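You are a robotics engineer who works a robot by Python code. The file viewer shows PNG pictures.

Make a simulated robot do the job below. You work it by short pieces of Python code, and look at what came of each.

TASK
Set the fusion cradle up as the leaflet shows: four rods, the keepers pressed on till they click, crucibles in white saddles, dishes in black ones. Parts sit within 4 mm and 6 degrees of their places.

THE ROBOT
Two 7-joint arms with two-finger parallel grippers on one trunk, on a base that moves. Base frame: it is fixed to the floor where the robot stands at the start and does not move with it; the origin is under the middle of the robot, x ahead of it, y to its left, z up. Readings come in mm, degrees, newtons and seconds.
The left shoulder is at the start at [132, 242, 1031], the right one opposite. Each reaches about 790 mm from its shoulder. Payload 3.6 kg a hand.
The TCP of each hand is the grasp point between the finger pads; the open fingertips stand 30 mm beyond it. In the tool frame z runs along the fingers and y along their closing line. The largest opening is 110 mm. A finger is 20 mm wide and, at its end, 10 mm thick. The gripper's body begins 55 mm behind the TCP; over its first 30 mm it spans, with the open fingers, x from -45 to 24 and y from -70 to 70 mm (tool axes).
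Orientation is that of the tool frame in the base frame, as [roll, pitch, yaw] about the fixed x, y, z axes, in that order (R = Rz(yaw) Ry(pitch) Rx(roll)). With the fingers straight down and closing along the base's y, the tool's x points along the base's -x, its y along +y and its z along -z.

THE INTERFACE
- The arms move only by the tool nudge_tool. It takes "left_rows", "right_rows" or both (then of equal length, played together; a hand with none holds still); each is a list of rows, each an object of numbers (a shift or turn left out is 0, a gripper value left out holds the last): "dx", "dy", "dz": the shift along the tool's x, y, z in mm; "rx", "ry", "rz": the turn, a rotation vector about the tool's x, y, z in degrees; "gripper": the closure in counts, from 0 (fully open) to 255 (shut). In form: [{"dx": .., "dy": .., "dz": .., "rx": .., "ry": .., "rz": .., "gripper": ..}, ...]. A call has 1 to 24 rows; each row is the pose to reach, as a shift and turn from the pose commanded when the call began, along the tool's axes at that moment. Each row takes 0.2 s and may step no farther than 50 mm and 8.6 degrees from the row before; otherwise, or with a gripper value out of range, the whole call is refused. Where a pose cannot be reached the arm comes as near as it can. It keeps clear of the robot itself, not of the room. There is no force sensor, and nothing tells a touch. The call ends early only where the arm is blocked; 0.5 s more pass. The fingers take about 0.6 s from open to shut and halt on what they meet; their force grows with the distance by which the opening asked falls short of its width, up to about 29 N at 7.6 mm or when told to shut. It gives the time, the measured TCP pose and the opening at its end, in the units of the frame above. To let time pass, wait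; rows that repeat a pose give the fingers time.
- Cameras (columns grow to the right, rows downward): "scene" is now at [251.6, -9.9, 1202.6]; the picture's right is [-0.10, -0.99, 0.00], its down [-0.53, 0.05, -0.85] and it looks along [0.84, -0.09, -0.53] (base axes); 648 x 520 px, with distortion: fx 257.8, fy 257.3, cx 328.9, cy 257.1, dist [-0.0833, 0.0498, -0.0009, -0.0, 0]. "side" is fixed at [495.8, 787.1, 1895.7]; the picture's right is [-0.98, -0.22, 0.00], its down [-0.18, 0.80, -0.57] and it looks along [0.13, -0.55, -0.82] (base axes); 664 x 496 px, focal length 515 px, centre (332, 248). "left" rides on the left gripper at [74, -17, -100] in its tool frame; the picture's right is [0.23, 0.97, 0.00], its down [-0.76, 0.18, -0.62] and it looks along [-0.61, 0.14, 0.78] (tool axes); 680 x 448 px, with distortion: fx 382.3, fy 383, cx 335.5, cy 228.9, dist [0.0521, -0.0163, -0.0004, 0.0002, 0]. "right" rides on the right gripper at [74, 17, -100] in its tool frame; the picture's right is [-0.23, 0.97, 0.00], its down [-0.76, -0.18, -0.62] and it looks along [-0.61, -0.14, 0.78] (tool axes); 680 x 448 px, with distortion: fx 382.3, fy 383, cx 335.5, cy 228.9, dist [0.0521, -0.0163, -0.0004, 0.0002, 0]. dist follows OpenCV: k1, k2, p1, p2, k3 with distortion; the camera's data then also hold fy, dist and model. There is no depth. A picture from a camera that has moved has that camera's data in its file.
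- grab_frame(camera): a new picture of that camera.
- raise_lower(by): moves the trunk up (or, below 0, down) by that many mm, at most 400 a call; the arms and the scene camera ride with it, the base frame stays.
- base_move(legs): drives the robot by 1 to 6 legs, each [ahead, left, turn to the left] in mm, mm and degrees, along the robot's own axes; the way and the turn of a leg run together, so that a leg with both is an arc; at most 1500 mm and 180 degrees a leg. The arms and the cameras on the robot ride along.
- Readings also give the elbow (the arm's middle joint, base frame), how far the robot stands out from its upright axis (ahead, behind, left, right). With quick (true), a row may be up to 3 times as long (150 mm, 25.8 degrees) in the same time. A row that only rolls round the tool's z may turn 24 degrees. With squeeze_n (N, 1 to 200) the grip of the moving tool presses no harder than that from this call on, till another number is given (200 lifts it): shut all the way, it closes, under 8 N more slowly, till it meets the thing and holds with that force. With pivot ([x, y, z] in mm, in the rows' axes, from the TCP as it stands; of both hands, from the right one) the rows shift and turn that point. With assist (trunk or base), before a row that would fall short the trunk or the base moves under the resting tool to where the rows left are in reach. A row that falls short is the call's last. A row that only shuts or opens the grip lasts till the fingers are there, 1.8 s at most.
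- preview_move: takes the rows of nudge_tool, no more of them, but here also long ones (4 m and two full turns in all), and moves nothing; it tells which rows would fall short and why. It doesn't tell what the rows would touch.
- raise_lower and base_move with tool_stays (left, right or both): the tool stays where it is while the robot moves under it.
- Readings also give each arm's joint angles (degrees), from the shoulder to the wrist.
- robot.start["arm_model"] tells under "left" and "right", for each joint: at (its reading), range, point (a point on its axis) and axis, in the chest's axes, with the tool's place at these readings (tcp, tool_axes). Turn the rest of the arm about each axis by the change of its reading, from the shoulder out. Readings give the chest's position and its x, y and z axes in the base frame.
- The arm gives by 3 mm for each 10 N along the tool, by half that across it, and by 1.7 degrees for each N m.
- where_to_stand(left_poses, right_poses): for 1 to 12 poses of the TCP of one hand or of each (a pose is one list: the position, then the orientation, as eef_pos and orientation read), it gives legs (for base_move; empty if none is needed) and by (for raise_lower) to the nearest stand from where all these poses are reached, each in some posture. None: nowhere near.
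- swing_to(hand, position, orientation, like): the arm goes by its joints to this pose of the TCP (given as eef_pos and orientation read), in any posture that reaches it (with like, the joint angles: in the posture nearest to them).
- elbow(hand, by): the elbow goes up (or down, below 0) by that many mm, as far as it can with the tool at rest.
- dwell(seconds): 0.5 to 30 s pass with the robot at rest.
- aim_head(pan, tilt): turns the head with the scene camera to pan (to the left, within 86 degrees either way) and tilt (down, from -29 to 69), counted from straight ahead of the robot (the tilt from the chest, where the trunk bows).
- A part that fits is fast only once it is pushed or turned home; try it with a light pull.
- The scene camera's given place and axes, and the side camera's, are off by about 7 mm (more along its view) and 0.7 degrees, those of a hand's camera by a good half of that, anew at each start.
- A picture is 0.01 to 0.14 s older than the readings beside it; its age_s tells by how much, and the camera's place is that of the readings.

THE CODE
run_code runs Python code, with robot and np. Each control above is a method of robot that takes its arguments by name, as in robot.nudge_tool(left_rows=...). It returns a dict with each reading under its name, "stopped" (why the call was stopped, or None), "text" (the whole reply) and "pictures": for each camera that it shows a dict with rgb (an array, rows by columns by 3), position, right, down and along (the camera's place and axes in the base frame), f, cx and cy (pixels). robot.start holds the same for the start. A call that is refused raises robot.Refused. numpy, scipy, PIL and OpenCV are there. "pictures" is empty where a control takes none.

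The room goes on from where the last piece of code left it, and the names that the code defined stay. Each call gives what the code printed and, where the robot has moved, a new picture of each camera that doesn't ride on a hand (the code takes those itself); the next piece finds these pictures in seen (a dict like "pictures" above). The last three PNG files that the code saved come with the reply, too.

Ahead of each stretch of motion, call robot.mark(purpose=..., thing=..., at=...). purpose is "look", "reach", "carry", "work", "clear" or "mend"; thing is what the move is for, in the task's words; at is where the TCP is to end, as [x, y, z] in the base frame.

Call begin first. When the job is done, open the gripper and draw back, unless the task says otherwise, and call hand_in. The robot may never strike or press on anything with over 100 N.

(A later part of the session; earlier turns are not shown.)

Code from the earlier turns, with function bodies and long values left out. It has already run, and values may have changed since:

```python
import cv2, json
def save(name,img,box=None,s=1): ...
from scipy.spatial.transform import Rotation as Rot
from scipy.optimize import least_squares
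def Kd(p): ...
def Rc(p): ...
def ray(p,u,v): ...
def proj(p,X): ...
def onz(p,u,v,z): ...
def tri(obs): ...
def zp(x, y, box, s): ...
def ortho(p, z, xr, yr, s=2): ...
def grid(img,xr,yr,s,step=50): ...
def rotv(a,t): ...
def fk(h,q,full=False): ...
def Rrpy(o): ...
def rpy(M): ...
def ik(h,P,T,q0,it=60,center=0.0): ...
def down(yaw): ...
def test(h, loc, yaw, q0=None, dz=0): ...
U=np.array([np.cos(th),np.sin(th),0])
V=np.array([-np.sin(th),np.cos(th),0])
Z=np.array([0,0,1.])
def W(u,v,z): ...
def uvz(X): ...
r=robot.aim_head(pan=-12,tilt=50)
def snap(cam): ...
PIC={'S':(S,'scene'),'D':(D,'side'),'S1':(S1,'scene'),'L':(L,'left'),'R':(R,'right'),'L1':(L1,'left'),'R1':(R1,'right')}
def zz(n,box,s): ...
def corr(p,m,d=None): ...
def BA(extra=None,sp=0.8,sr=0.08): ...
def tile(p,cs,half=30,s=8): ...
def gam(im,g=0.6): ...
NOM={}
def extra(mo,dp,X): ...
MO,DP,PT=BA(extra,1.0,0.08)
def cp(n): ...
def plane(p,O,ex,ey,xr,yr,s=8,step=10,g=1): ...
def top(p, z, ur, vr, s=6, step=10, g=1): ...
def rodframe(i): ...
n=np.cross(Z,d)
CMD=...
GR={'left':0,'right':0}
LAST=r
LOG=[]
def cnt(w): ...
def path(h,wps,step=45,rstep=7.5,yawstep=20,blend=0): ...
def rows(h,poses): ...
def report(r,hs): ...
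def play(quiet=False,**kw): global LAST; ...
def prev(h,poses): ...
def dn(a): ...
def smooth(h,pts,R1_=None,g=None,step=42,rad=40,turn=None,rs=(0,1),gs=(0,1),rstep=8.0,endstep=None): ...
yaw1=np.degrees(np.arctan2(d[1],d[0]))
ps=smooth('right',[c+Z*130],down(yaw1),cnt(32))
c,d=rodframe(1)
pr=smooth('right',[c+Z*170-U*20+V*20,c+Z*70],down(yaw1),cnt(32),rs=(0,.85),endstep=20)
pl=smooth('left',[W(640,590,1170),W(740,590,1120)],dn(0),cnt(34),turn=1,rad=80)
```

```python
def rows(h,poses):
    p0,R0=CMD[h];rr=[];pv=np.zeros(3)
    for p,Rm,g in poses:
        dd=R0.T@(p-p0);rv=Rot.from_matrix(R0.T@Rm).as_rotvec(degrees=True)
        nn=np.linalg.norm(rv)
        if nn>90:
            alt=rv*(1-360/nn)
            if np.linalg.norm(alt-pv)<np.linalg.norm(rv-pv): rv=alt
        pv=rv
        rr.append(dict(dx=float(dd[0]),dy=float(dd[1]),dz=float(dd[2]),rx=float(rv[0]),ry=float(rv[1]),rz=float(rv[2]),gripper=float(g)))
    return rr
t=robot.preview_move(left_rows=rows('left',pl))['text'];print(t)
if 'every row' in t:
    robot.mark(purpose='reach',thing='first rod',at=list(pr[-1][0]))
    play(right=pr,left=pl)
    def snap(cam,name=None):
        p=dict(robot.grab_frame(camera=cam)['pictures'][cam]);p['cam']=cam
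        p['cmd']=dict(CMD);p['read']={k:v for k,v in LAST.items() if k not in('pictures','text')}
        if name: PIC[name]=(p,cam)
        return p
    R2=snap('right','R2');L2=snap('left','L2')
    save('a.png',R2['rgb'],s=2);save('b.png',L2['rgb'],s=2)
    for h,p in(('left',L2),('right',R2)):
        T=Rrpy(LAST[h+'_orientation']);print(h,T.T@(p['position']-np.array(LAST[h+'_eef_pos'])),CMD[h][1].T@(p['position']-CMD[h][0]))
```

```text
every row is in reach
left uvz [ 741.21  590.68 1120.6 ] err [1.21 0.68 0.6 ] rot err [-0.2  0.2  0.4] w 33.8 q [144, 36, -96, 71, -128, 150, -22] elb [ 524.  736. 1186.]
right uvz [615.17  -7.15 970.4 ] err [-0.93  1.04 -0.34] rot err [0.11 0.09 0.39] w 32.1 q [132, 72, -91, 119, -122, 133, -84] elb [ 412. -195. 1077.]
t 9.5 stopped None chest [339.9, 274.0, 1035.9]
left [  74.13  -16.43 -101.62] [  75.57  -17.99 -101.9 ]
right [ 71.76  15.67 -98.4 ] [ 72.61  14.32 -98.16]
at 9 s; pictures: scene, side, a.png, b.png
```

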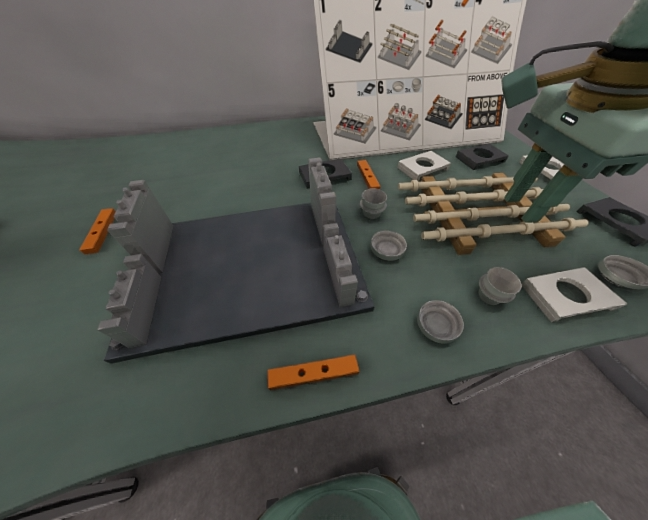

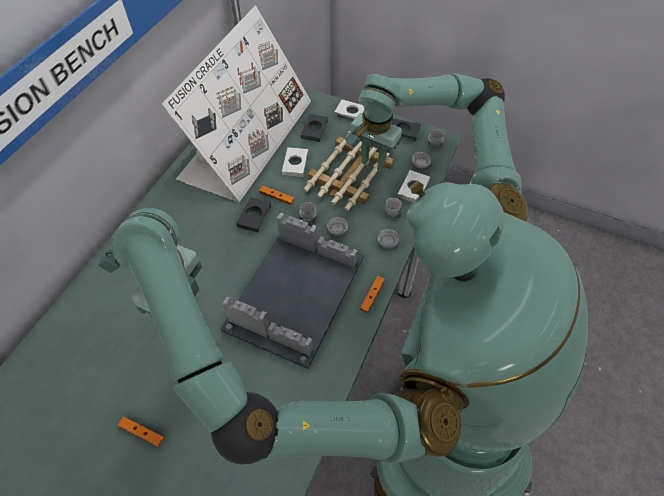

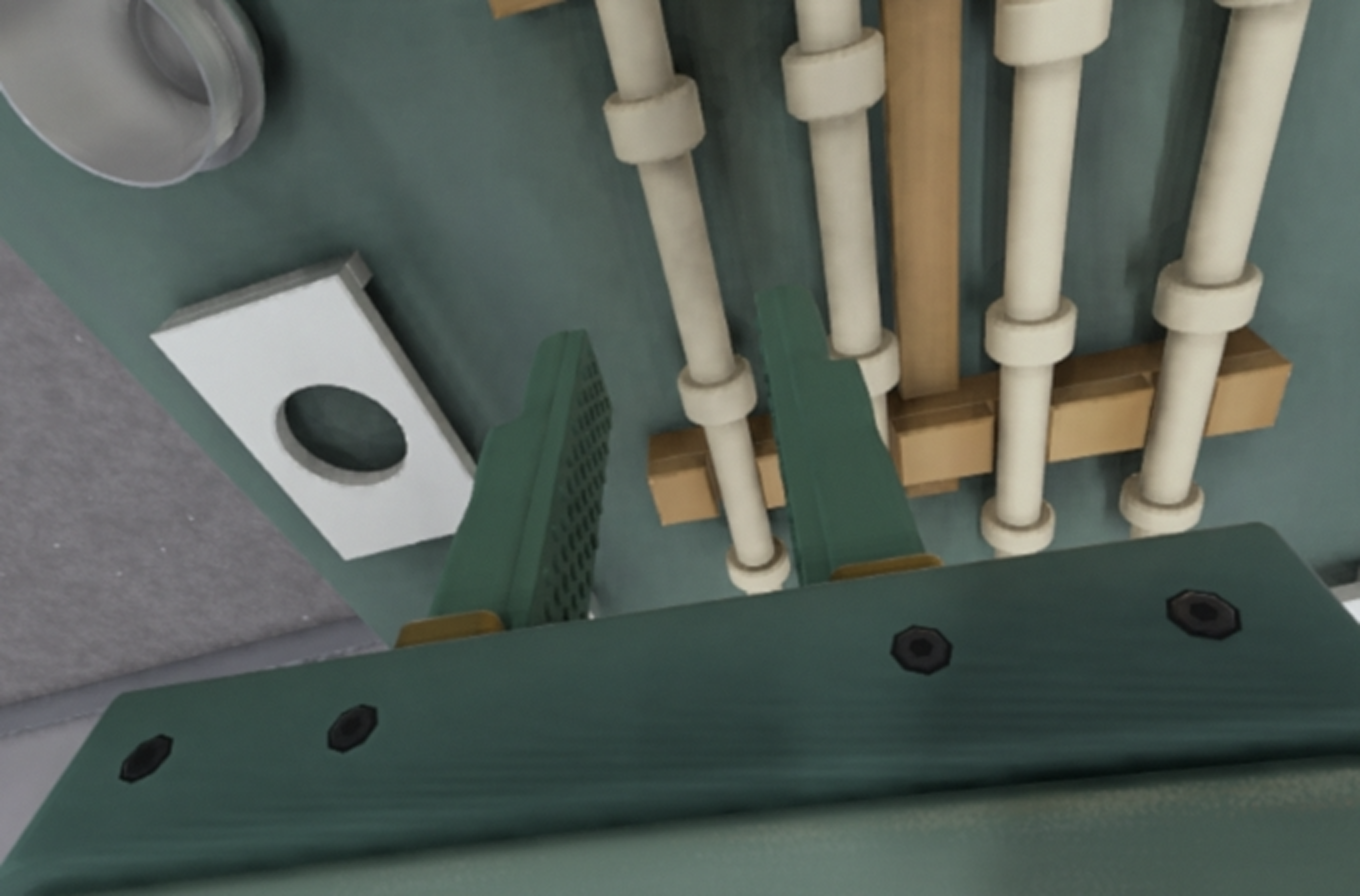

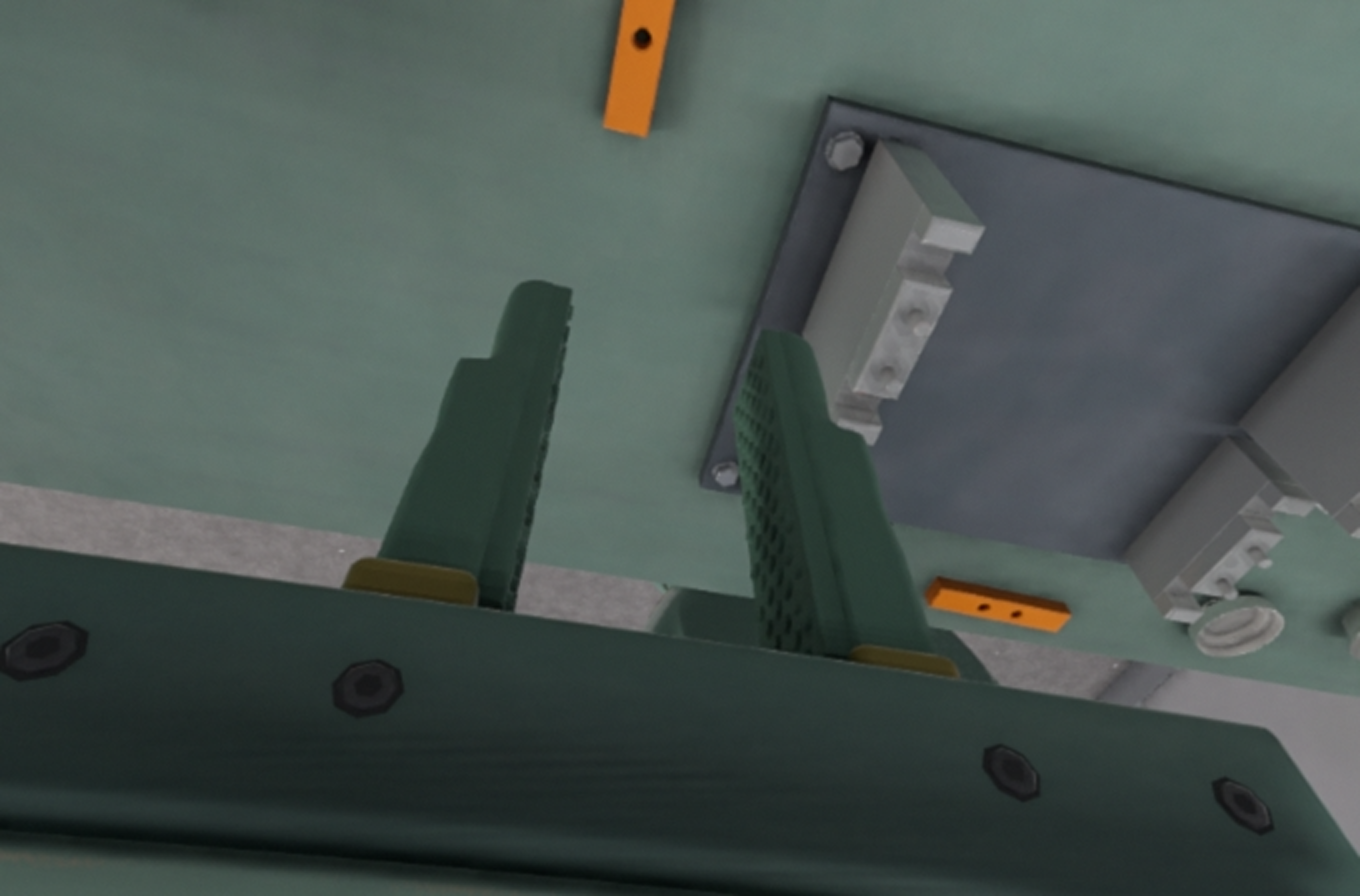

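```python
from scipy.ndimage import map_coordinates, gaussian_filter
TC={h:corr(NOM[h],MO[h]) for h in NOM}
def handcam(p,h,pose):
    q=dict(p);P_,T=pose;q['position']=P_+T@TC[h]['position'];q['right'],q['down'],q['along']=(T@Rc(TC[h])).T;return q
def toolcam(p): return handcam(p,p['cam'],(np.zeros(3),np.eye(3)))
def rdpose(rd,h): return np.array(rd[h+'_eef_pos']),Rrpy(rd[h+'_orientation'])
def wcam(p):
    h=p['cam']
    return handcam(p,h,rdpose(p['read'],h)) if h in TC else corr(p,MO[h])
# shapes in a body's own frame: ('b',centre,half) / ('c',centre,axis index,radius,halflen)
def seg(a,b,sp,m=0.8):
    a=np.array(a,float);b=np.array(b,float);l=np.linalg.norm(b-a);n=max(1,int((l-2*m)/sp));t=(m+(np.arange(n)+.5)/n*(l-2*m))/l
    return a+t[:,None]*(b-a),np.tile((b-a)/l,(n,1))
def shape_edges(sh,o,sp):
    Ps=[];Ts=[]
    if sh[0]=='b':
        c=np.array(sh[1],float);hf=np.array(sh[2],float);opt=sh[3] if len(sh)>3 else 'all'
        if opt=='none': return [],[]
        for k in range(3):
            i,j=[a for a in range(3) if a!=k]
            for si in(-1,1):
                for sj in(-1,1):
                    if k!=2 and((opt in('top','topv') and sj<0) or (opt in('botv',) and sj>0) or opt=='v'):continue
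                    if k==2 and opt=='top':continue
                    if (o[i]-c[i])*si>hf[i] or (o[j]-c[j])*sj>hf[j]:
                        a=c.copy();a[i]+=si*hf[i];a[j]+=sj*hf[j];b=a.copy();a[k]-=hf[k];b[k]+=hf[k]
                        p,t=seg(a,b,sp);Ps.append(p);Ts.append(t)
    elif sh[0] in'co':
        c=np.array(sh[1],float);k=sh[2];rr=sh[3];hl=sh[4];opt=sh[5] if len(sh)>5 else 'sr';i,j=[a for a in range(3) if a!=k];e=np.eye(3)
        dd=o-c;ph=np.arctan2(dd[j],dd[i]);al=np.arccos(min(1,rr/np.hypot(dd[i],dd[j])))
        if 's' in opt and hl>1:
            for s in(-1,1):
                w=rr*(np.cos(ph+s*al)*e[i]+np.sin(ph+s*al)*e[j]);p,t=seg(c+w-hl*e[k],c+w+hl*e[k],sp);Ps.append(p);Ts.append(t)
        for s in ((-1,1) if 'r' in opt else (1,) if 't' in opt else ()):
            n=max(8,int(2*np.pi*rr/sp*1.3));a=np.arange(n)/n*2*np.pi
            if dd[k]*s<hl and sh[0]=='c': a=a[np.cos(a-ph)>np.cos(al)]
            Ps.append(c+s*hl*e[k]+rr*(np.cos(a)[:,None]*e[i]+np.sin(a)[:,None]*e[j]));Ts.append(-np.sin(a)[:,None]*e[i]+np.cos(a)[:,None]*e[j])
    return Ps,Ts
def hits(sh,o,Pq,sk=0.25):
    d=Pq-o
    with np.errstate(all='ignore'):
        if sh[0]=='b':
            c=np.array(sh[1]);hf=np.array(sh[2])-sk;t1=(c-hf-o)/d;t2=(c+hf-o)/d
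            tn=np.minimum(t1,t2).max(1);tf=np.maximum(t1,t2).min(1)
        elif sh[0]=='c':
            c=np.array(sh[1]);k=sh[2];rr=sh[3]-sk;hl=sh[4]-sk;ij=[a for a in range(3) if a!=k];oo=(o-c)[ij];dd=d[:,ij]
            a=(dd**2).sum(1);b=dd@oo;cc=oo@oo-rr*rr;di=b*b-a*cc;sq=np.sqrt(np.maximum(di,0))
            t1=(c[k]-hl-o[k])/d[:,k];t2=(c[k]+hl-o[k])/d[:,k]
            tn=np.maximum((-b-sq)/a,np.minimum(t1,t2));tf=np.minimum((-b+sq)/a,np.maximum(t1,t2));tf[di<0]=-1
        else: return np.zeros(len(Pq),bool)
    return (tn<tf)&(tn<1)&(tf>0)
def gripper_shapes(w,mg=1.0):
    s=[('b',[-10,0,-85],[36.5+mg,72+mg,31+mg],'none'),('b',[0,0,-200],[50,50,90],'none'),('b',[78,0,-112],[20,36,9],'none')]
    for sg in(-1,1):
        s+=[('b',[0,sg*(w/2+5),15],[10+mg,5+mg,15+mg],'none'),('b',[0,sg*(w/2+9),-25],[11+mg,9+mg,36+mg],'none')]
    return s
def samples(p,shapes,pose,occ=(),sp=2.0):
    P_,T=pose;o=T.T@(np.array(p['position'])-P_);Ps=[];Ts=[]
    for sh in shapes:
        a,b=shape_edges(sh,o,sp);Ps+=a;Ts+=b
    Ps=np.vstack(Ps);Ts=np.vstack(Ts);ok=np.ones(len(Ps),bool)
    for sh in shapes: ok&=~hits(sh,o,Ps)
    Pw=P_+Ps@T.T
    for shs,(P2,T2) in occ:
        for sh in shs:
            o2=T2.T@(np.array(p['position'])-P2)
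            ok&=~hits(sh,o2,(Pw-P2)@T2,-0.3)
    cz=(Pw-p['position'])@Rc(p);ok&=(cz[:,2]>10)&(np.hypot(cz[:,0],cz[:,1])<1.7*cz[:,2])
    uv=proj(p,Pw);hh,ww=p['rgb'].shape[:2];ok&=(uv[:,0]>4)&(uv[:,0]<ww-5)&(uv[:,1]>4)&(uv[:,1]<hh-5)
    return Ps[ok],Ts[ok]
def search(p,uv,nr,rg,thr=4):
    im=p.get('_f')
    if im is None: im=p['_f']=gaussian_filter(p['rgb'].astype('f4'),(0.5,0.5,0))
    ts=np.arange(-rg-.75,rg+.751,.25);xy=uv[:,None]+ts[None,:,None]*nr[:,None]
    pf=np.stack([map_coordinates(im[...,k],[xy[...,1],xy[...,0]],order=1,mode='nearest') for k in range(3)],-1)
    g=np.sqrt(((pf[:,4:]-pf[:,:-4])**2).mean(-1));tt=ts[2:-2]
    lm=(g[:,1:-1]>=g[:,:-2])&(g[:,1:-1]>=g[:,2:])
    sc=np.where(lm,g[:,1:-1]*np.exp(-.5*(tt[1:-1]/(rg*.8))**2),0);k=sc.argmax(1)+1;ii=np.arange(len(uv))
    a,b,c=g[ii,k-1],g[ii,k],g[ii,k+1];off=tt[k]+.25*np.clip(.5*(a-c)/np.minimum(a-2*b+c,-1e-6),-1,1)
    return off,np.where((sc.max(1)>0)&(b>thr),np.clip(b/12,0,1),0)
def mv(pose,x): # shift and turn (deg) about the body's origin, in the outer frame
    return pose[0]+x[:3],Rot.from_rotvec(np.radians(x[3:6])).as_matrix()@pose[1]
def fit(cams,shapes,pose,sig=(3,3,3,2,2,2),occ=None,rgs=(5,3,2,1.5,1.5),sp=2.0,Bm=None,quiet=False):
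    Bm=np.eye(3) if Bm is None else Bm
    sig=np.array(sig,float);x=np.zeros(6);ex=lambda x:np.r_[Bm@x[:3],Bm@x[3:]]
    for rg in rgs:
        cur=mv(pose,ex(x));data=[]
        for ci,p in enumerate(cams):
            Ps,Ts=samples(p,shapes,cur,occ[ci] if occ else (),sp)
            if len(Ps)<3: continue
            Pw=cur[0]+Ps@cur[1].T;uv=proj(p,Pw);tg=proj(p,Pw+Ts@cur[1].T*.2)-uv;tg/=np.linalg.norm(tg,axis=1)[:,None]+1e-9;nr=tg[:,::-1]*[1,-1]
            off,w=search(p,uv,nr,rg);data.append((p,Ps,uv+off[:,None]*nr,nr,w))
        def f(x):
            cur=mv(pose,ex(x))
            return np.concatenate([((proj(p,cur[0]+Ps@cur[1].T)-t)*nr).sum(1)*w/.5 for p,Ps,t,nr,w in data]+[3*x/sig])
        def rho(z):
            n=len(z)-6;s=(max(rg/2,1))**2;o=np.empty((3,len(z)));t=1+z/s
            o[0]=s*np.log(t);o[1]=1/t;o[2]=-1/(s*t*t);o[0,n:]=z[n:];o[1,n:]=1;o[2,n:]=0;return o
        s=least_squares(f,x,loss=rho,x_scale=np.minimum(sig,1));x=s.x
    e=f(x)[:-6]*.5;ww=np.concatenate([d[4] for d in data])
    if not quiet:
        sd=3*np.sqrt(np.diag(np.linalg.pinv(s.jac.T@s.jac)))
        print(' fit dx',x,'sd',sd,'n',int((ww>0).sum()),'med %.2f'%np.median(np.abs(e[ww>.5])/ww[ww>.5]))
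    return mv(pose,ex(x))
def overlay(p,items,s=3,box=None,g=1,occ=()):
    hh,ww=p['rgb'].shape[:2];box=box or (0,0,ww,hh)
    im=cv2.resize(gam(p['rgb'][box[1]:box[3],box[0]:box[2]],g),None,fx=s,fy=s,interpolation=cv2.INTER_CUBIC)
    for shapes,pose in items:
        Ps,_=samples(p,shapes,pose,occ,1.5)
        if len(Ps)<2: continue
        for u,v in proj(p,pose[0]+Ps@pose[1].T):
            cv2.circle(im,(int(round(((u-box[0]+.5)*s-.5)*16)),int(round(((v-box[1]+.5)*s-.5)*16))),12,(255,0,0),-1,cv2.LINE_AA,4)
    return im
BF=np.array([U,V,Z]).T
CRAD=[('b',[0,0,-53],[103,150,4],'top')]
for ru,zt in((-50,0),(50,35)):
    for wv in(-118,118):
        CRAD+=[('b',[ru,wv,(zt-11-49)/2],[46,9,(zt-11+49)/2],'v'),('b',[ru,wv,zt-5.5],[23.5,9,5.5],'topv')]+[('b',[ru+s*41.25,wv,zt-5.5],[4.75,9,5.5],'topv') for s in(-1,1)]
        CRAD+=[('c',[ru+s*12,wv,zt+4],2,3,4,'s') for s in(-1,1)]
CP=(W(647.6,374.1,937.7),BF.copy())
ROD=[('c',[0,0,0],0,6,130)]+[('c',[s*35,0,0],0,10,5) for s in(-1,1)]+[('c',[s*104,0,0],0,10,4) for s in(-1,1)]
def Rz(a): return Rot.from_euler('z',a,degrees=True).as_matrix()
def yawb(T): return (np.degrees(np.arctan2(T[1,0],T[0,0]))+11+180)%360-180
def gocc(p,hs=('left','right')):
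    out=[]
    for h in hs:
        s=gripper_shapes(p['read'][h+'_width'])
        if h==p['cam']: s=s[:1]+s[3:]
        out.append((s,rdpose(p['read'],h)))
    return out
S2=snap('scene','S2');D2=snap('side','D2')
for n in('S1','L1','R1','L','S','D'):
    print(n);fit([cp(n)],CRAD,CP,Bm=BF,sig=(3,3,3,.3,.3,.5))
print('all');CP=fit([cp(n) for n in('S1','L1','R1','L','S','D')],CRAD,CP,Bm=BF,sig=(3,3,3,.01,.01,.5));print(uvz(CP[0]),yawb(CP[1]))
for p in(S2,L2):
    fit([wcam(p)],CRAD,CP,Bm=BF,sig=(3,3,3,.3,.3,.5),occ=[gocc(p)])
RP={}
for i in(1,2,3,4):
    c,d=rodframe(i);RP[i]=(c,Rz(np.degrees(np.arctan2(d[1],d[0]))))
    q=fit([wcam(R2)],ROD,RP[i],Bm=RP[i][1],sig=(3,3,3,.001,.2,1),occ=[gocc(R2)],rgs=(8,5,3,2,1.5))
    if i==1:q1=q
save('a.png',overlay(wcam(R2),[(ROD,q1)],3,(250,0,560,320),occ=gocc(R2)))
save('b.png',overlay(cp('S1'),[(CRAD,CP)],4,(70,150,390,400)))
```

```text
S1
 fit dx [-0.33  0.04  0.56 -0.13 -0.29 -0.08] sd [0.25 0.16 0.25 0.14 0.13 0.12] n 1075 med 0.28
L1
 fit dx [ 0.39  0.05  0.13  0.18 -0.01  0.05] sd [0.24 0.12 0.4  0.17 0.16 0.09] n 734 med 0.25
R1
 fit dx [-1.4  -0.19  3.45 -0.09 -0.17 -0.11] sd [0.28 0.19 0.53 0.15 0.2  0.08] n 785 med 0.26
L
 fit dx [-0.27 -0.13  0.06  0.    0.12 -0.09] sd [0.54 0.26 0.71 0.19 0.26 0.13] n 696 med 0.27
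S
 fit dx [-0.99  0.21  1.23 -0.04 -0.34 -0.01] sd [0.69 0.61 0.56 0.13 0.15 0.14] n 1050 med 0.24
D
 fit dx [ 0.33  1.03  2.41  0.06 -0.18 -0.06] sd [0.46 0.69 1.43 0.21 0.22 0.1 ] n 1187 med 0.24
all
 fit dx [ 0.05  0.23  0.43 -0.   -0.    0.04] sd [0.1  0.06 0.13 0.01 0.01 0.04] n 5508 med 0.38
[647.65 374.33 938.13] 0.036903836249280175
 fit dx [-0.87  0.02  0.43 -0.1  -0.29 -0.08] sd [0.26 0.16 0.25 0.14 0.13 0.12] n 1048 med 0.29
 fit dx [-0.26 -0.09  1.09  0.06 -0.26  0.05] sd [0.22 0.42 0.56 0.13 0.14 0.06] n 584 med 0.36
 fit dx [-1.37 -0.89 -2.37  0.   -0.02  0.38] sd [0.37 0.1  0.8  0.   0.19 0.1 ] n 219 med 0.21
 fit dx [-0.88 -0.57 -1.49  0.   -0.01  0.29] sd [0.46 0.22 1.52 0.   0.2  0.26] n 114 med 0.24
 fit dx [-1.45 -0.91 -2.77  0.   -0.02  0.2 ] sd [0.46 0.33 0.84 0.   0.19 0.14] n 184 med 0.21
 fit dx [-0.25 -0.58 -1.64  0.    0.    0.14] sd [0.91 0.75 1.24 0.   0.19 0.18] n 160 med 0.19
at 9 s; pictures: a.png, b.png
```

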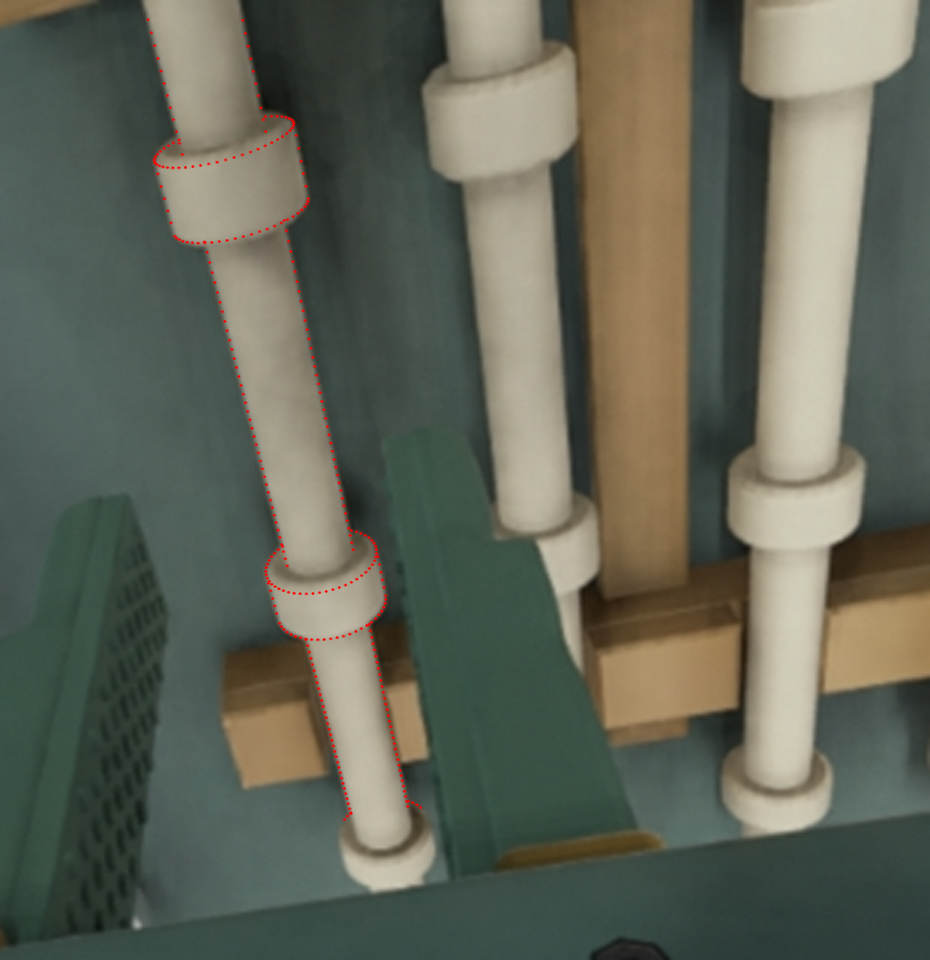

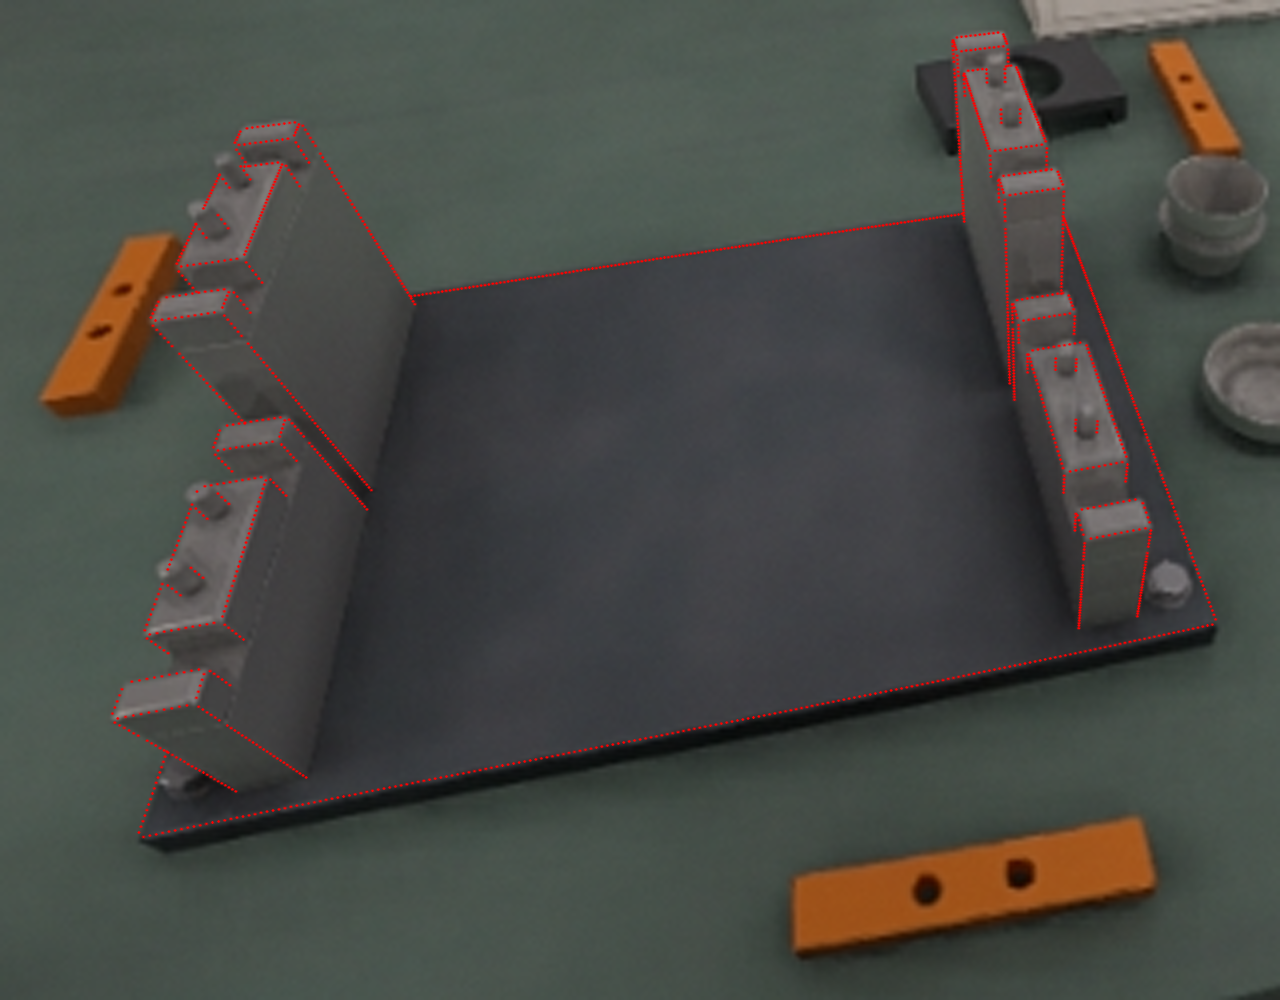

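```python
def err(h): return np.array(LAST[h+'_eef_pos'])-CMD[h][0]
def grip(ps,g): return ps+[(ps[-1][0],ps[-1][1],g)]
tg=W(617.5,-10.0,923)
robot.mark(purpose='reach',thing='first rod',at=list(tg))
play(right=grip(smooth('right',[tg],endstep=6),255))
R3=snap('right','R3')
def inhand(p,shapes,pose0,sig,rgs=(8,5,3,2,1.5),sp=1.5):
    q=toolcam(p);s=gripper_shapes(p['read'][p['cam']+'_width']+1);oc=[(s[:1]+s[3:],(np.zeros(3),np.eye(3)))]
    f=fit([q],shapes,pose0,sig=sig,occ=[oc],rgs=rgs,sp=sp);print(' in hand',f[0],rpy(f[1]));return f,overlay(q,[(shapes,f)],3,(170,0,510,320),occ=oc)
ih,im=inhand(R3,ROD,(np.array([0,0,23.]),np.eye(3)),(3,1,2,.001,1,1));save('a.png',im)
```

```text
right uvz [617.31  -9.28 923.3 ] err [-0.19  0.72  0.3 ] rot err [0.11 0.09 0.39] w 11.2 q [124, 74, -91, 122, -122, 124, -79] elb [ 405. -201. 1060.]
t 11.6 stopped None chest [339.9, 274.0, 1035.9]
 fit dx [-0.83 -0.19  2.07 -0.    0.07  0.02] sd [0.42 0.17 0.72 0.   0.54 0.18] n 145 med 0.21
 in hand [-0.83 -0.19 25.07] [0.   0.07 0.02]
at 12 s; pictures: scene, side, a.png
```

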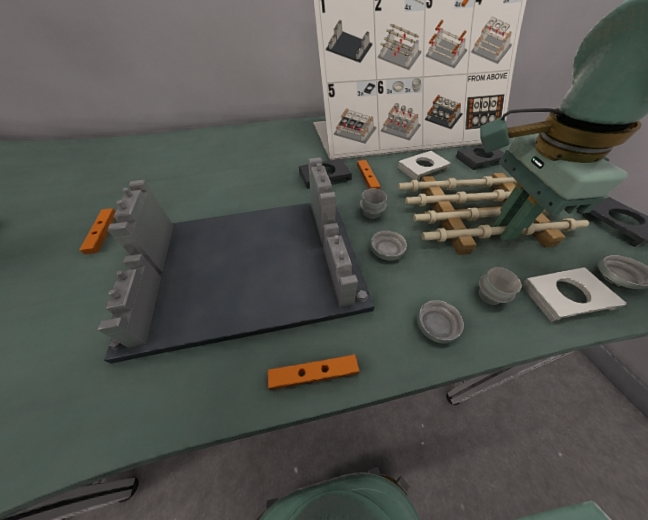

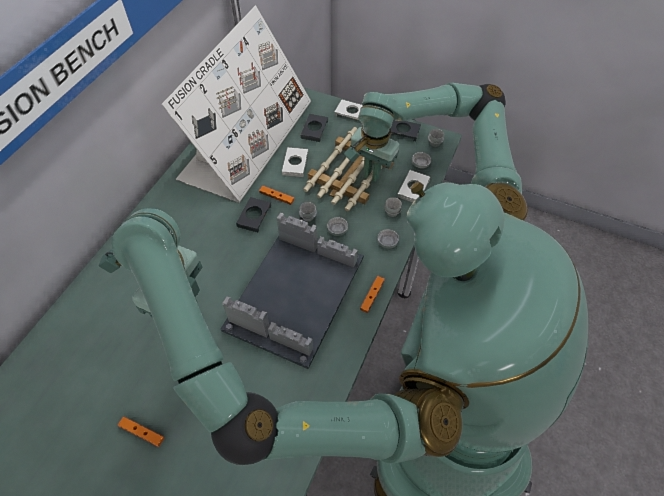

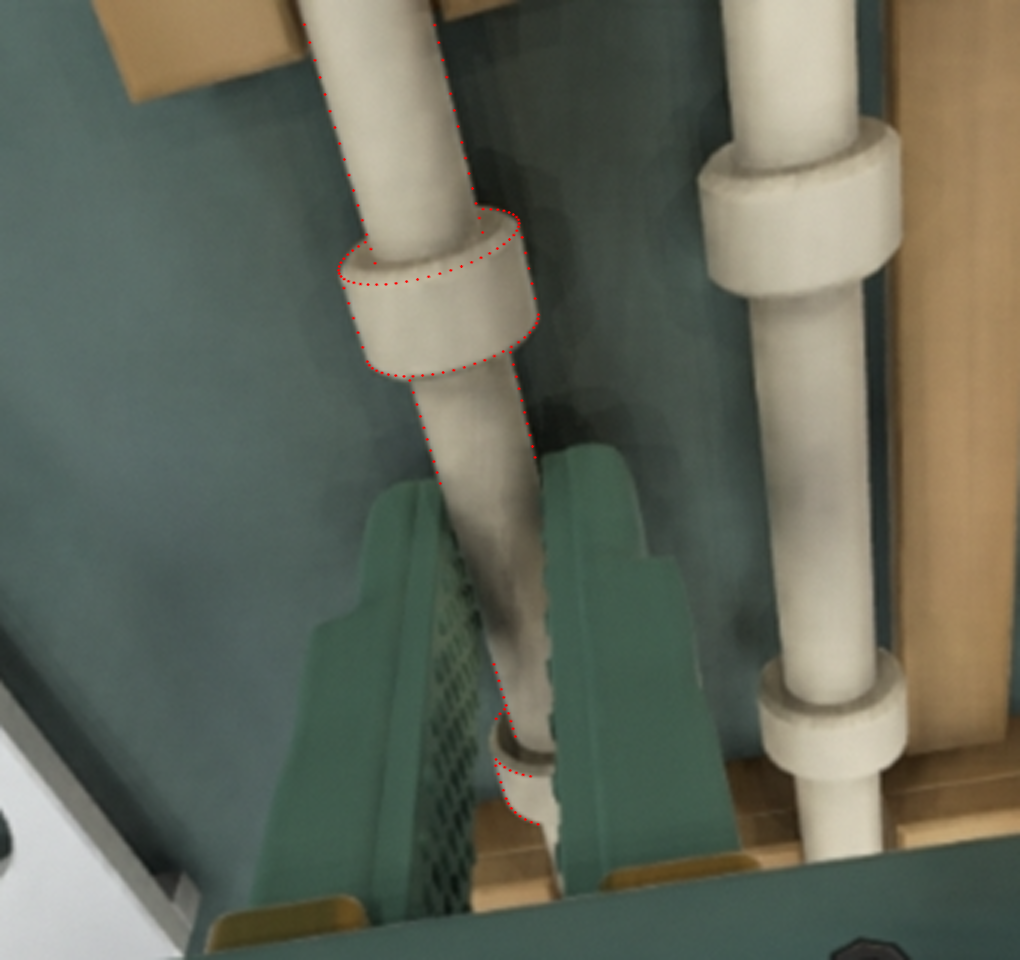

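```python
for h in CMD: CMD[h]=(CMD[h][0],Rrpy(LAST[h+'_orientation']))
CU,CV,CZ=uvz(CP[0]);cy=yawb(CP[1])
p0=CMD['right'][0]
tg=W(CU-80+0.4,CV+0.5-0.8,976.5)
ps=smooth('right',[[p0[0],p0[1],1008],[tg[0],tg[1],1008],tg],dn(90+cy),rs=(.15,.8),endstep=8,rad=45)
t=robot.preview_move(right_rows=rows('right',ps))['text'];print(t)
robot.mark(purpose='carry',thing='first rod',at=list(tg))
play(right=ps)
Sx=snap('scene');Rx=snap('right');Lx=snap('left');Dx=snap('side')
save('a.png',Sx['rgb'],(70,150,390,400),4);save('b.png',Rx['rgb'],s=2);save('c.png',Lx['rgb'],s=2)
```

```text
every row is in reach
right uvz [569.91 375.54 977.  ] err [1.86 1.51 0.5 ] rot err [-0.2   0.2  -0.24] w 11.2 q [122, 5, -76, 104, -117, 125, -31] elb [ 603.   93. 1108.]
t 14.7 stopped None chest [341.5, 274.3, 1034.5]
at 15 s; pictures: scene, side, a.png, b.png, c.png
```

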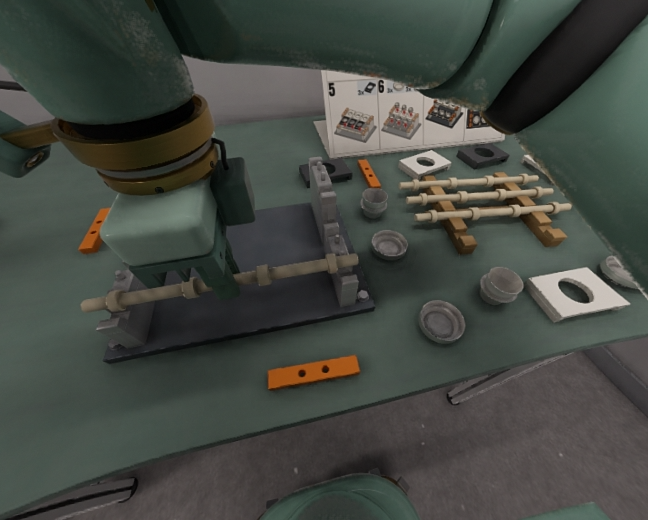

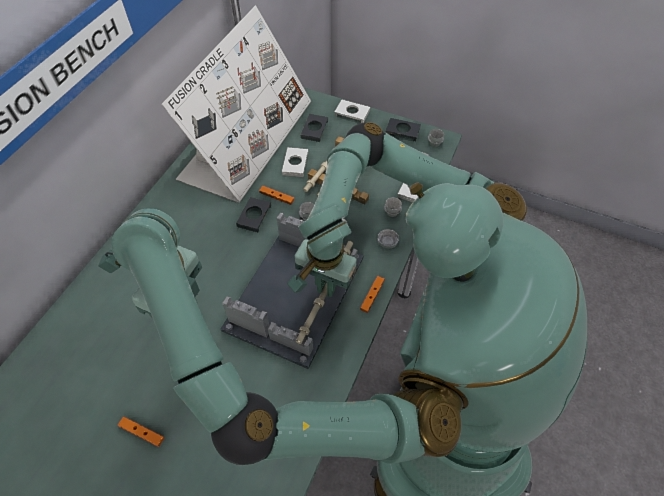

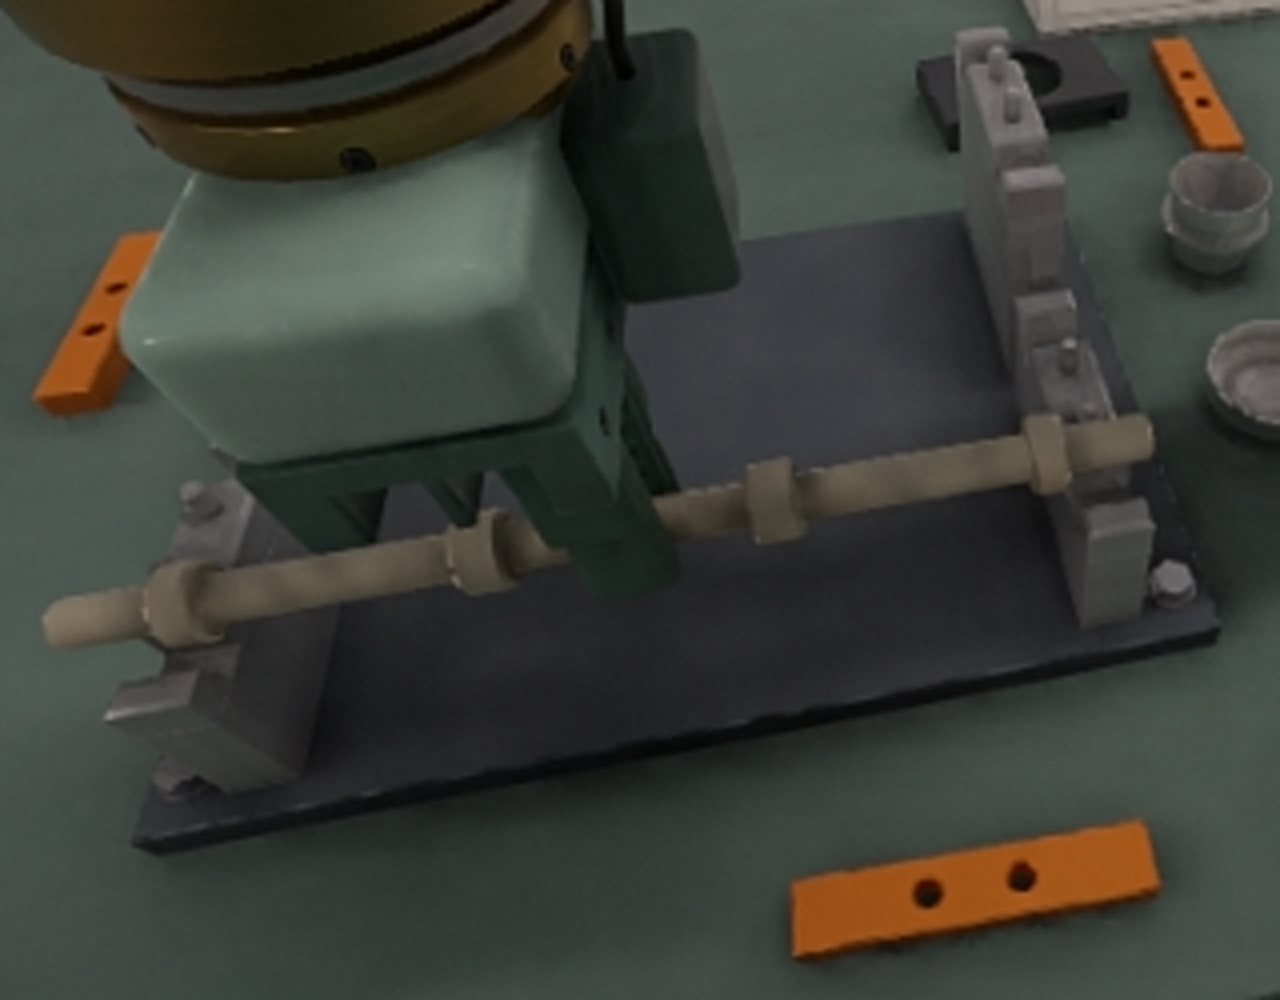

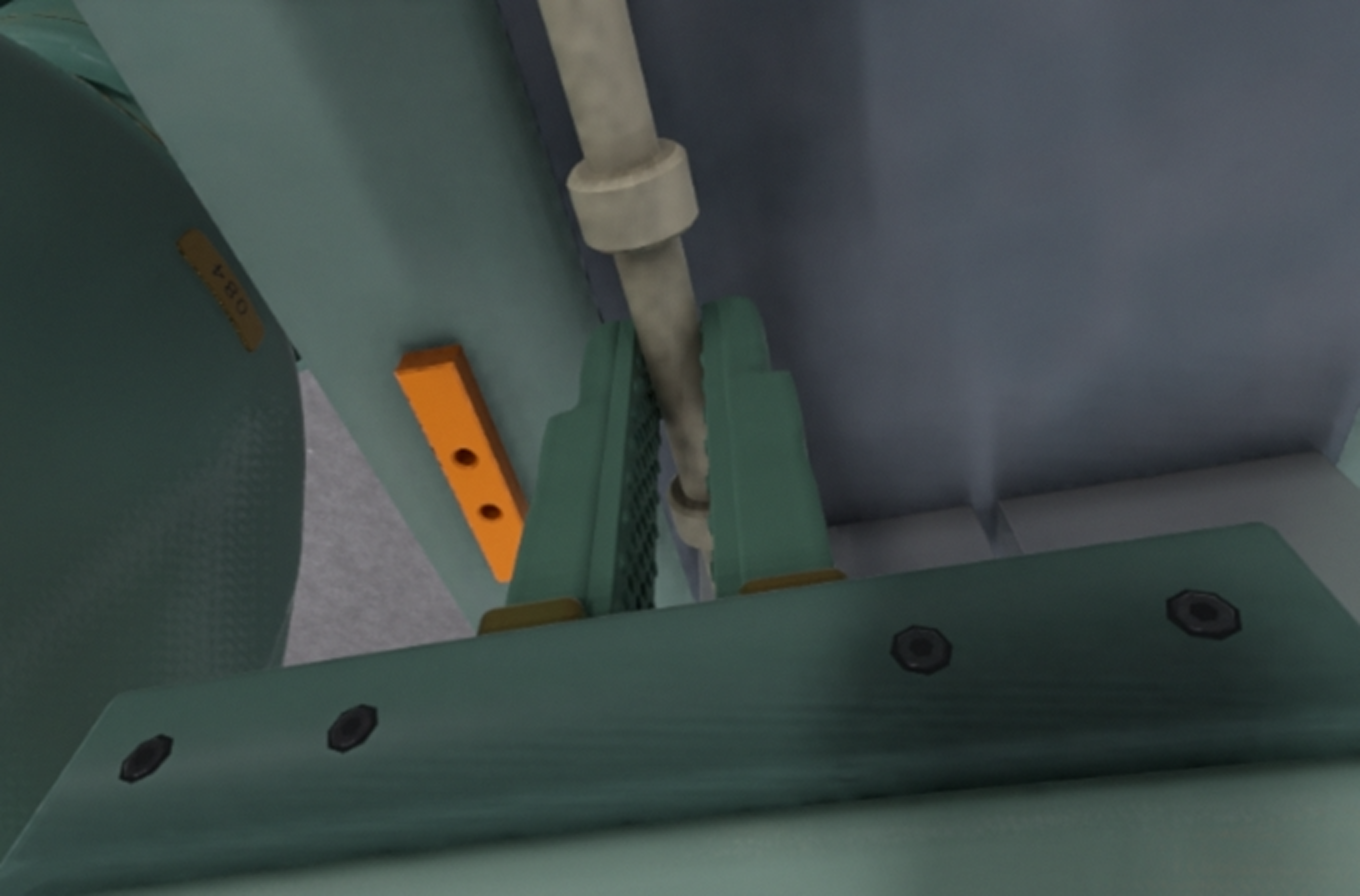

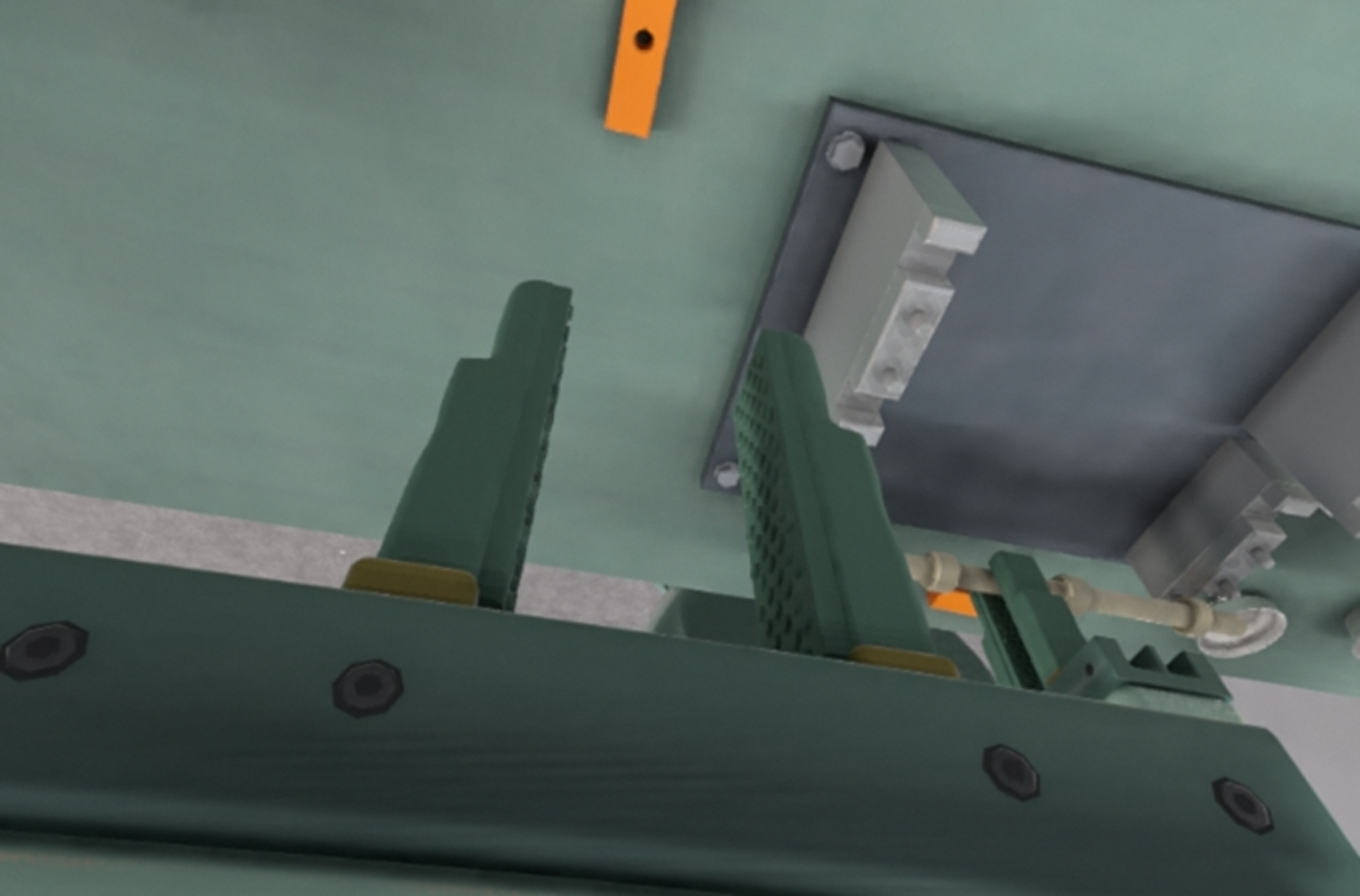

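```python
def reg(p,items=(),sig=(2,2,2,.25,.25,.25),shapes=None,quiet=False):
    q=wcam(p);oc=gocc(p)+list(items)
    f=fit([q],shapes or CRAD,CP,Bm=BF,sig=sig,occ=[oc],rgs=(4,2,1.5,1.5),quiet=quiet)
    dR=CP[1]@f[1].T;o=dict(q);o['position']=CP[0]+dR@(q['position']-f[0]);o['right'],o['down'],o['along']=(dR@Rc(q)).T
    return o
def held(h,ih):
    P_,T=rdpose(LAST,h);return P_+T@ih[0],T@ih[1]
def rel(pose): return CP[1].T@(pose[0]-CP[0])
def rodcheck(ih,others=(),cams=('scene','left','side')):
    g=held('right',ih);ps=[snap(c) for c in cams];it=[(ROD,g)]+list(others)
    qs=[reg(p,it,quiet=True) for p in ps];oc=[gocc(p)+[(CRAD,CP)]+list(others) for p in ps]
    print('by readings',rel(g),yawb(g[1])-cy,'tilt',np.degrees(g[1][2,0]))
    for sel in([0],[0,1],list(range(len(cams)))):
        f=fit([qs[i] for i in sel],ROD,g,Bm=g[1],sig=(2,2,2,.001,1,1),occ=[oc[i] for i in sel],rgs=(3,2,1.5,1.5),sp=1.5)
        print(sel,rel(f),'yaw %.2f'%(yawb(f[1])-cy),'tilt %.2f'%np.degrees(f[1][2,0]))
    save('a.png',overlay(qs[0],[(ROD,f)],4,(70,130,390,380),g=.7,occ=oc[0]))
    return f,qs
ih,im=inhand(Rx,ROD,ih,(3,1,2,.001,1,1),rgs=(3,2,1.5))
f,qs=rodcheck(ih)
```

```text
fit dx [-0.48 -0.13  0.65 -0.   -0.05 -0.03] sd [0.4  0.19 0.72 0.   0.56 0.21] n 151 med 0.26
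 in hand [-1.3  -0.32 25.71] [ 0.    0.01 -0.  ]
by readings [-78.15  -0.13  13.17] 89.76647938095618 tilt -0.18648705876865757
 fit dx [ 1.73  2.11 -0.38  0.   -0.01  0.03] sd [0.31 0.64 0.81 0.   0.46 0.37] n 289 med 0.28
[0] [-76.03   1.59  13.54] yaw 89.74 tilt -0.20
 fit dx [ 1.9   1.6  -1.04 -0.   -0.26  0.22] sd [0.22 0.22 0.25 0.   0.18 0.16] n 431 med 0.27
[0, 1] [-76.54   1.77  14.2 ] yaw 89.55 tilt -0.45
 fit dx [ 1.87  1.21 -1.04 -0.   -0.15 -0.09] sd [0.21 0.19 0.27 0.   0.19 0.14] n 677 med 0.28
[0, 1, 2] [-76.93   1.74  14.2 ] yaw 89.86 tilt -0.34
at 15 s; pictures: a.png
```

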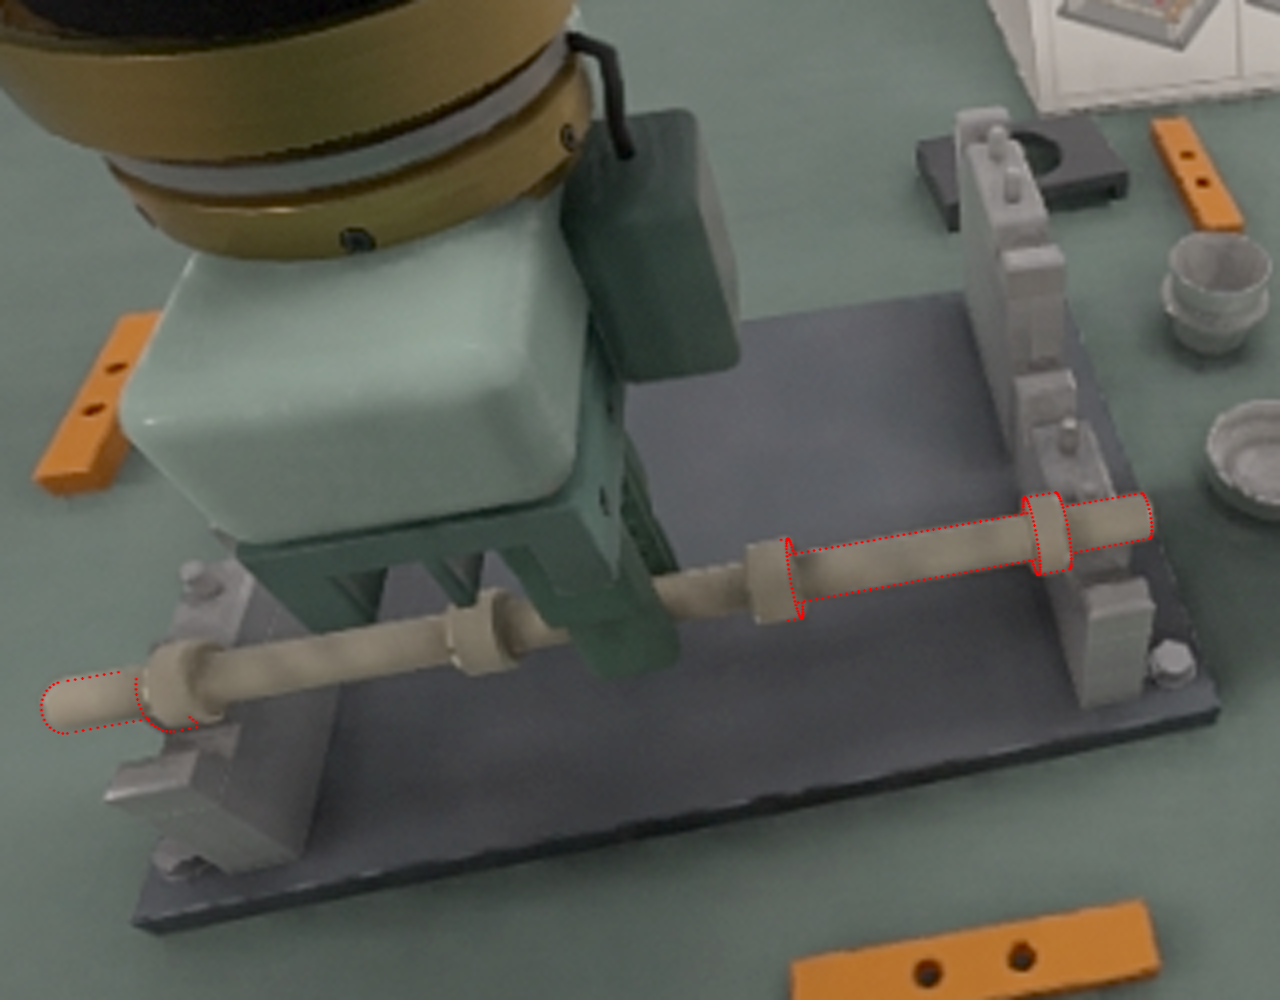

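```python
def gripper_shapes(w,mg=1.0):
    s=[('b',[-10,0,-70],[35+mg,max(45,w/2+18)+mg,15+mg],'none'),('b',[0,0,-190],[45,50,105],'none'),('b',[78,0,-112],[20,20,15],'none')]
    for sg in(-1,1):
        s+=[('b',[0,sg*(w/2+5),15],[10+mg,5+mg,15+mg],'none'),('b',[0,sg*(w/2+9),-25],[11+mg,9+mg,36+mg],'none')]
    return s
def gocc(p,hs=('left','right')):
    out=[]
    for h in hs:
        s=gripper_shapes(p['read'][h+'_width'])
        if h==p['cam']: s=[('b',[-10,0,-70],[35.5,72,15.5],'none')]+s[3:]
        out.append((s,rdpose(p['read'],h)))
    return out
def inhand(p,shapes,pose0,sig,rgs=(8,5,3,2,1.5),sp=1.5,box=(170,0,510,320)):
    q=toolcam(p);s=gripper_shapes(p['read'][p['cam']+'_width']+1);oc=[([('b',[-10,0,-70],[35.5,72,15.5],'none')]+s[3:],(np.zeros(3),np.eye(3)))]
    f=fit([q],shapes,pose0,sig=sig,occ=[oc],rgs=rgs,sp=sp);print(' in hand',f[0],rpy(f[1]));return f,overlay(q,[(shapes,f)],3,box,occ=oc)
def rotb(ru=0,rv=0,rz=0): return Rot.from_rotvec(np.radians(ru*U+rv*V+rz*Z)).as_matrix()
def lower(h,d,dz_list,dR=np.eye(3),piv=24.5):
    p0,R0=CMD[h];R1_=dR@R0;p1=p0+W(d[0],d[1],0)+(R0-R1_)@[0,0,piv]
    return [(p1+Z*dz,R1_,GR[h]) for dz in dz_list]
ps=lower('right',(-3.3,-1.75),[-1.5,-4,-8,-12,-16,-18.5],rotb(ru=0.3,rz=0.28))
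robot.mark(purpose='carry',thing='first rod',at=list(ps[-1][0]))
play(right=ps)
f,qs=rodcheck(ih)
```

```text
right uvz [566.66 372.37 957.9 ] err [ 1.91  0.21 -0.1 ] rot err [-0.    0.   -0.42] w 11.2 q [117, 5, -77, 107, -121, 125, -30] elb [ 605.   91. 1088.]
t 16.2 stopped None chest [339.8, 275.1, 1038.7]
by readings [-81.31  -3.08  -5.94] 89.866526561591 tilt 0.313499154887944
 fit dx [ 2.19  1.27 -0.93  0.   -0.28 -0.07] sd [0.25 0.48 0.69 0.   0.41 0.29] n 457 med 0.26
[0] [-80.04  -0.9   -5.  ] yaw 89.94 tilt 0.04
 fit dx [ 2.1   1.06 -1.25 -0.   -0.38  0.  ] sd [0.21 0.18 0.23 0.   0.16 0.13] n 653 med 0.25
[0, 1] [-80.25  -1.    -4.68] yaw 89.87 tilt -0.07
 fit dx [ 2.11  0.94 -1.29 -0.   -0.36 -0.09] sd [0.18 0.15 0.21 0.   0.14 0.11] n 917 med 0.26
[0, 1, 2] [-80.37  -0.98  -4.64] yaw 89.96 tilt -0.04
at 16 s; pictures: scene, side, a.png
```

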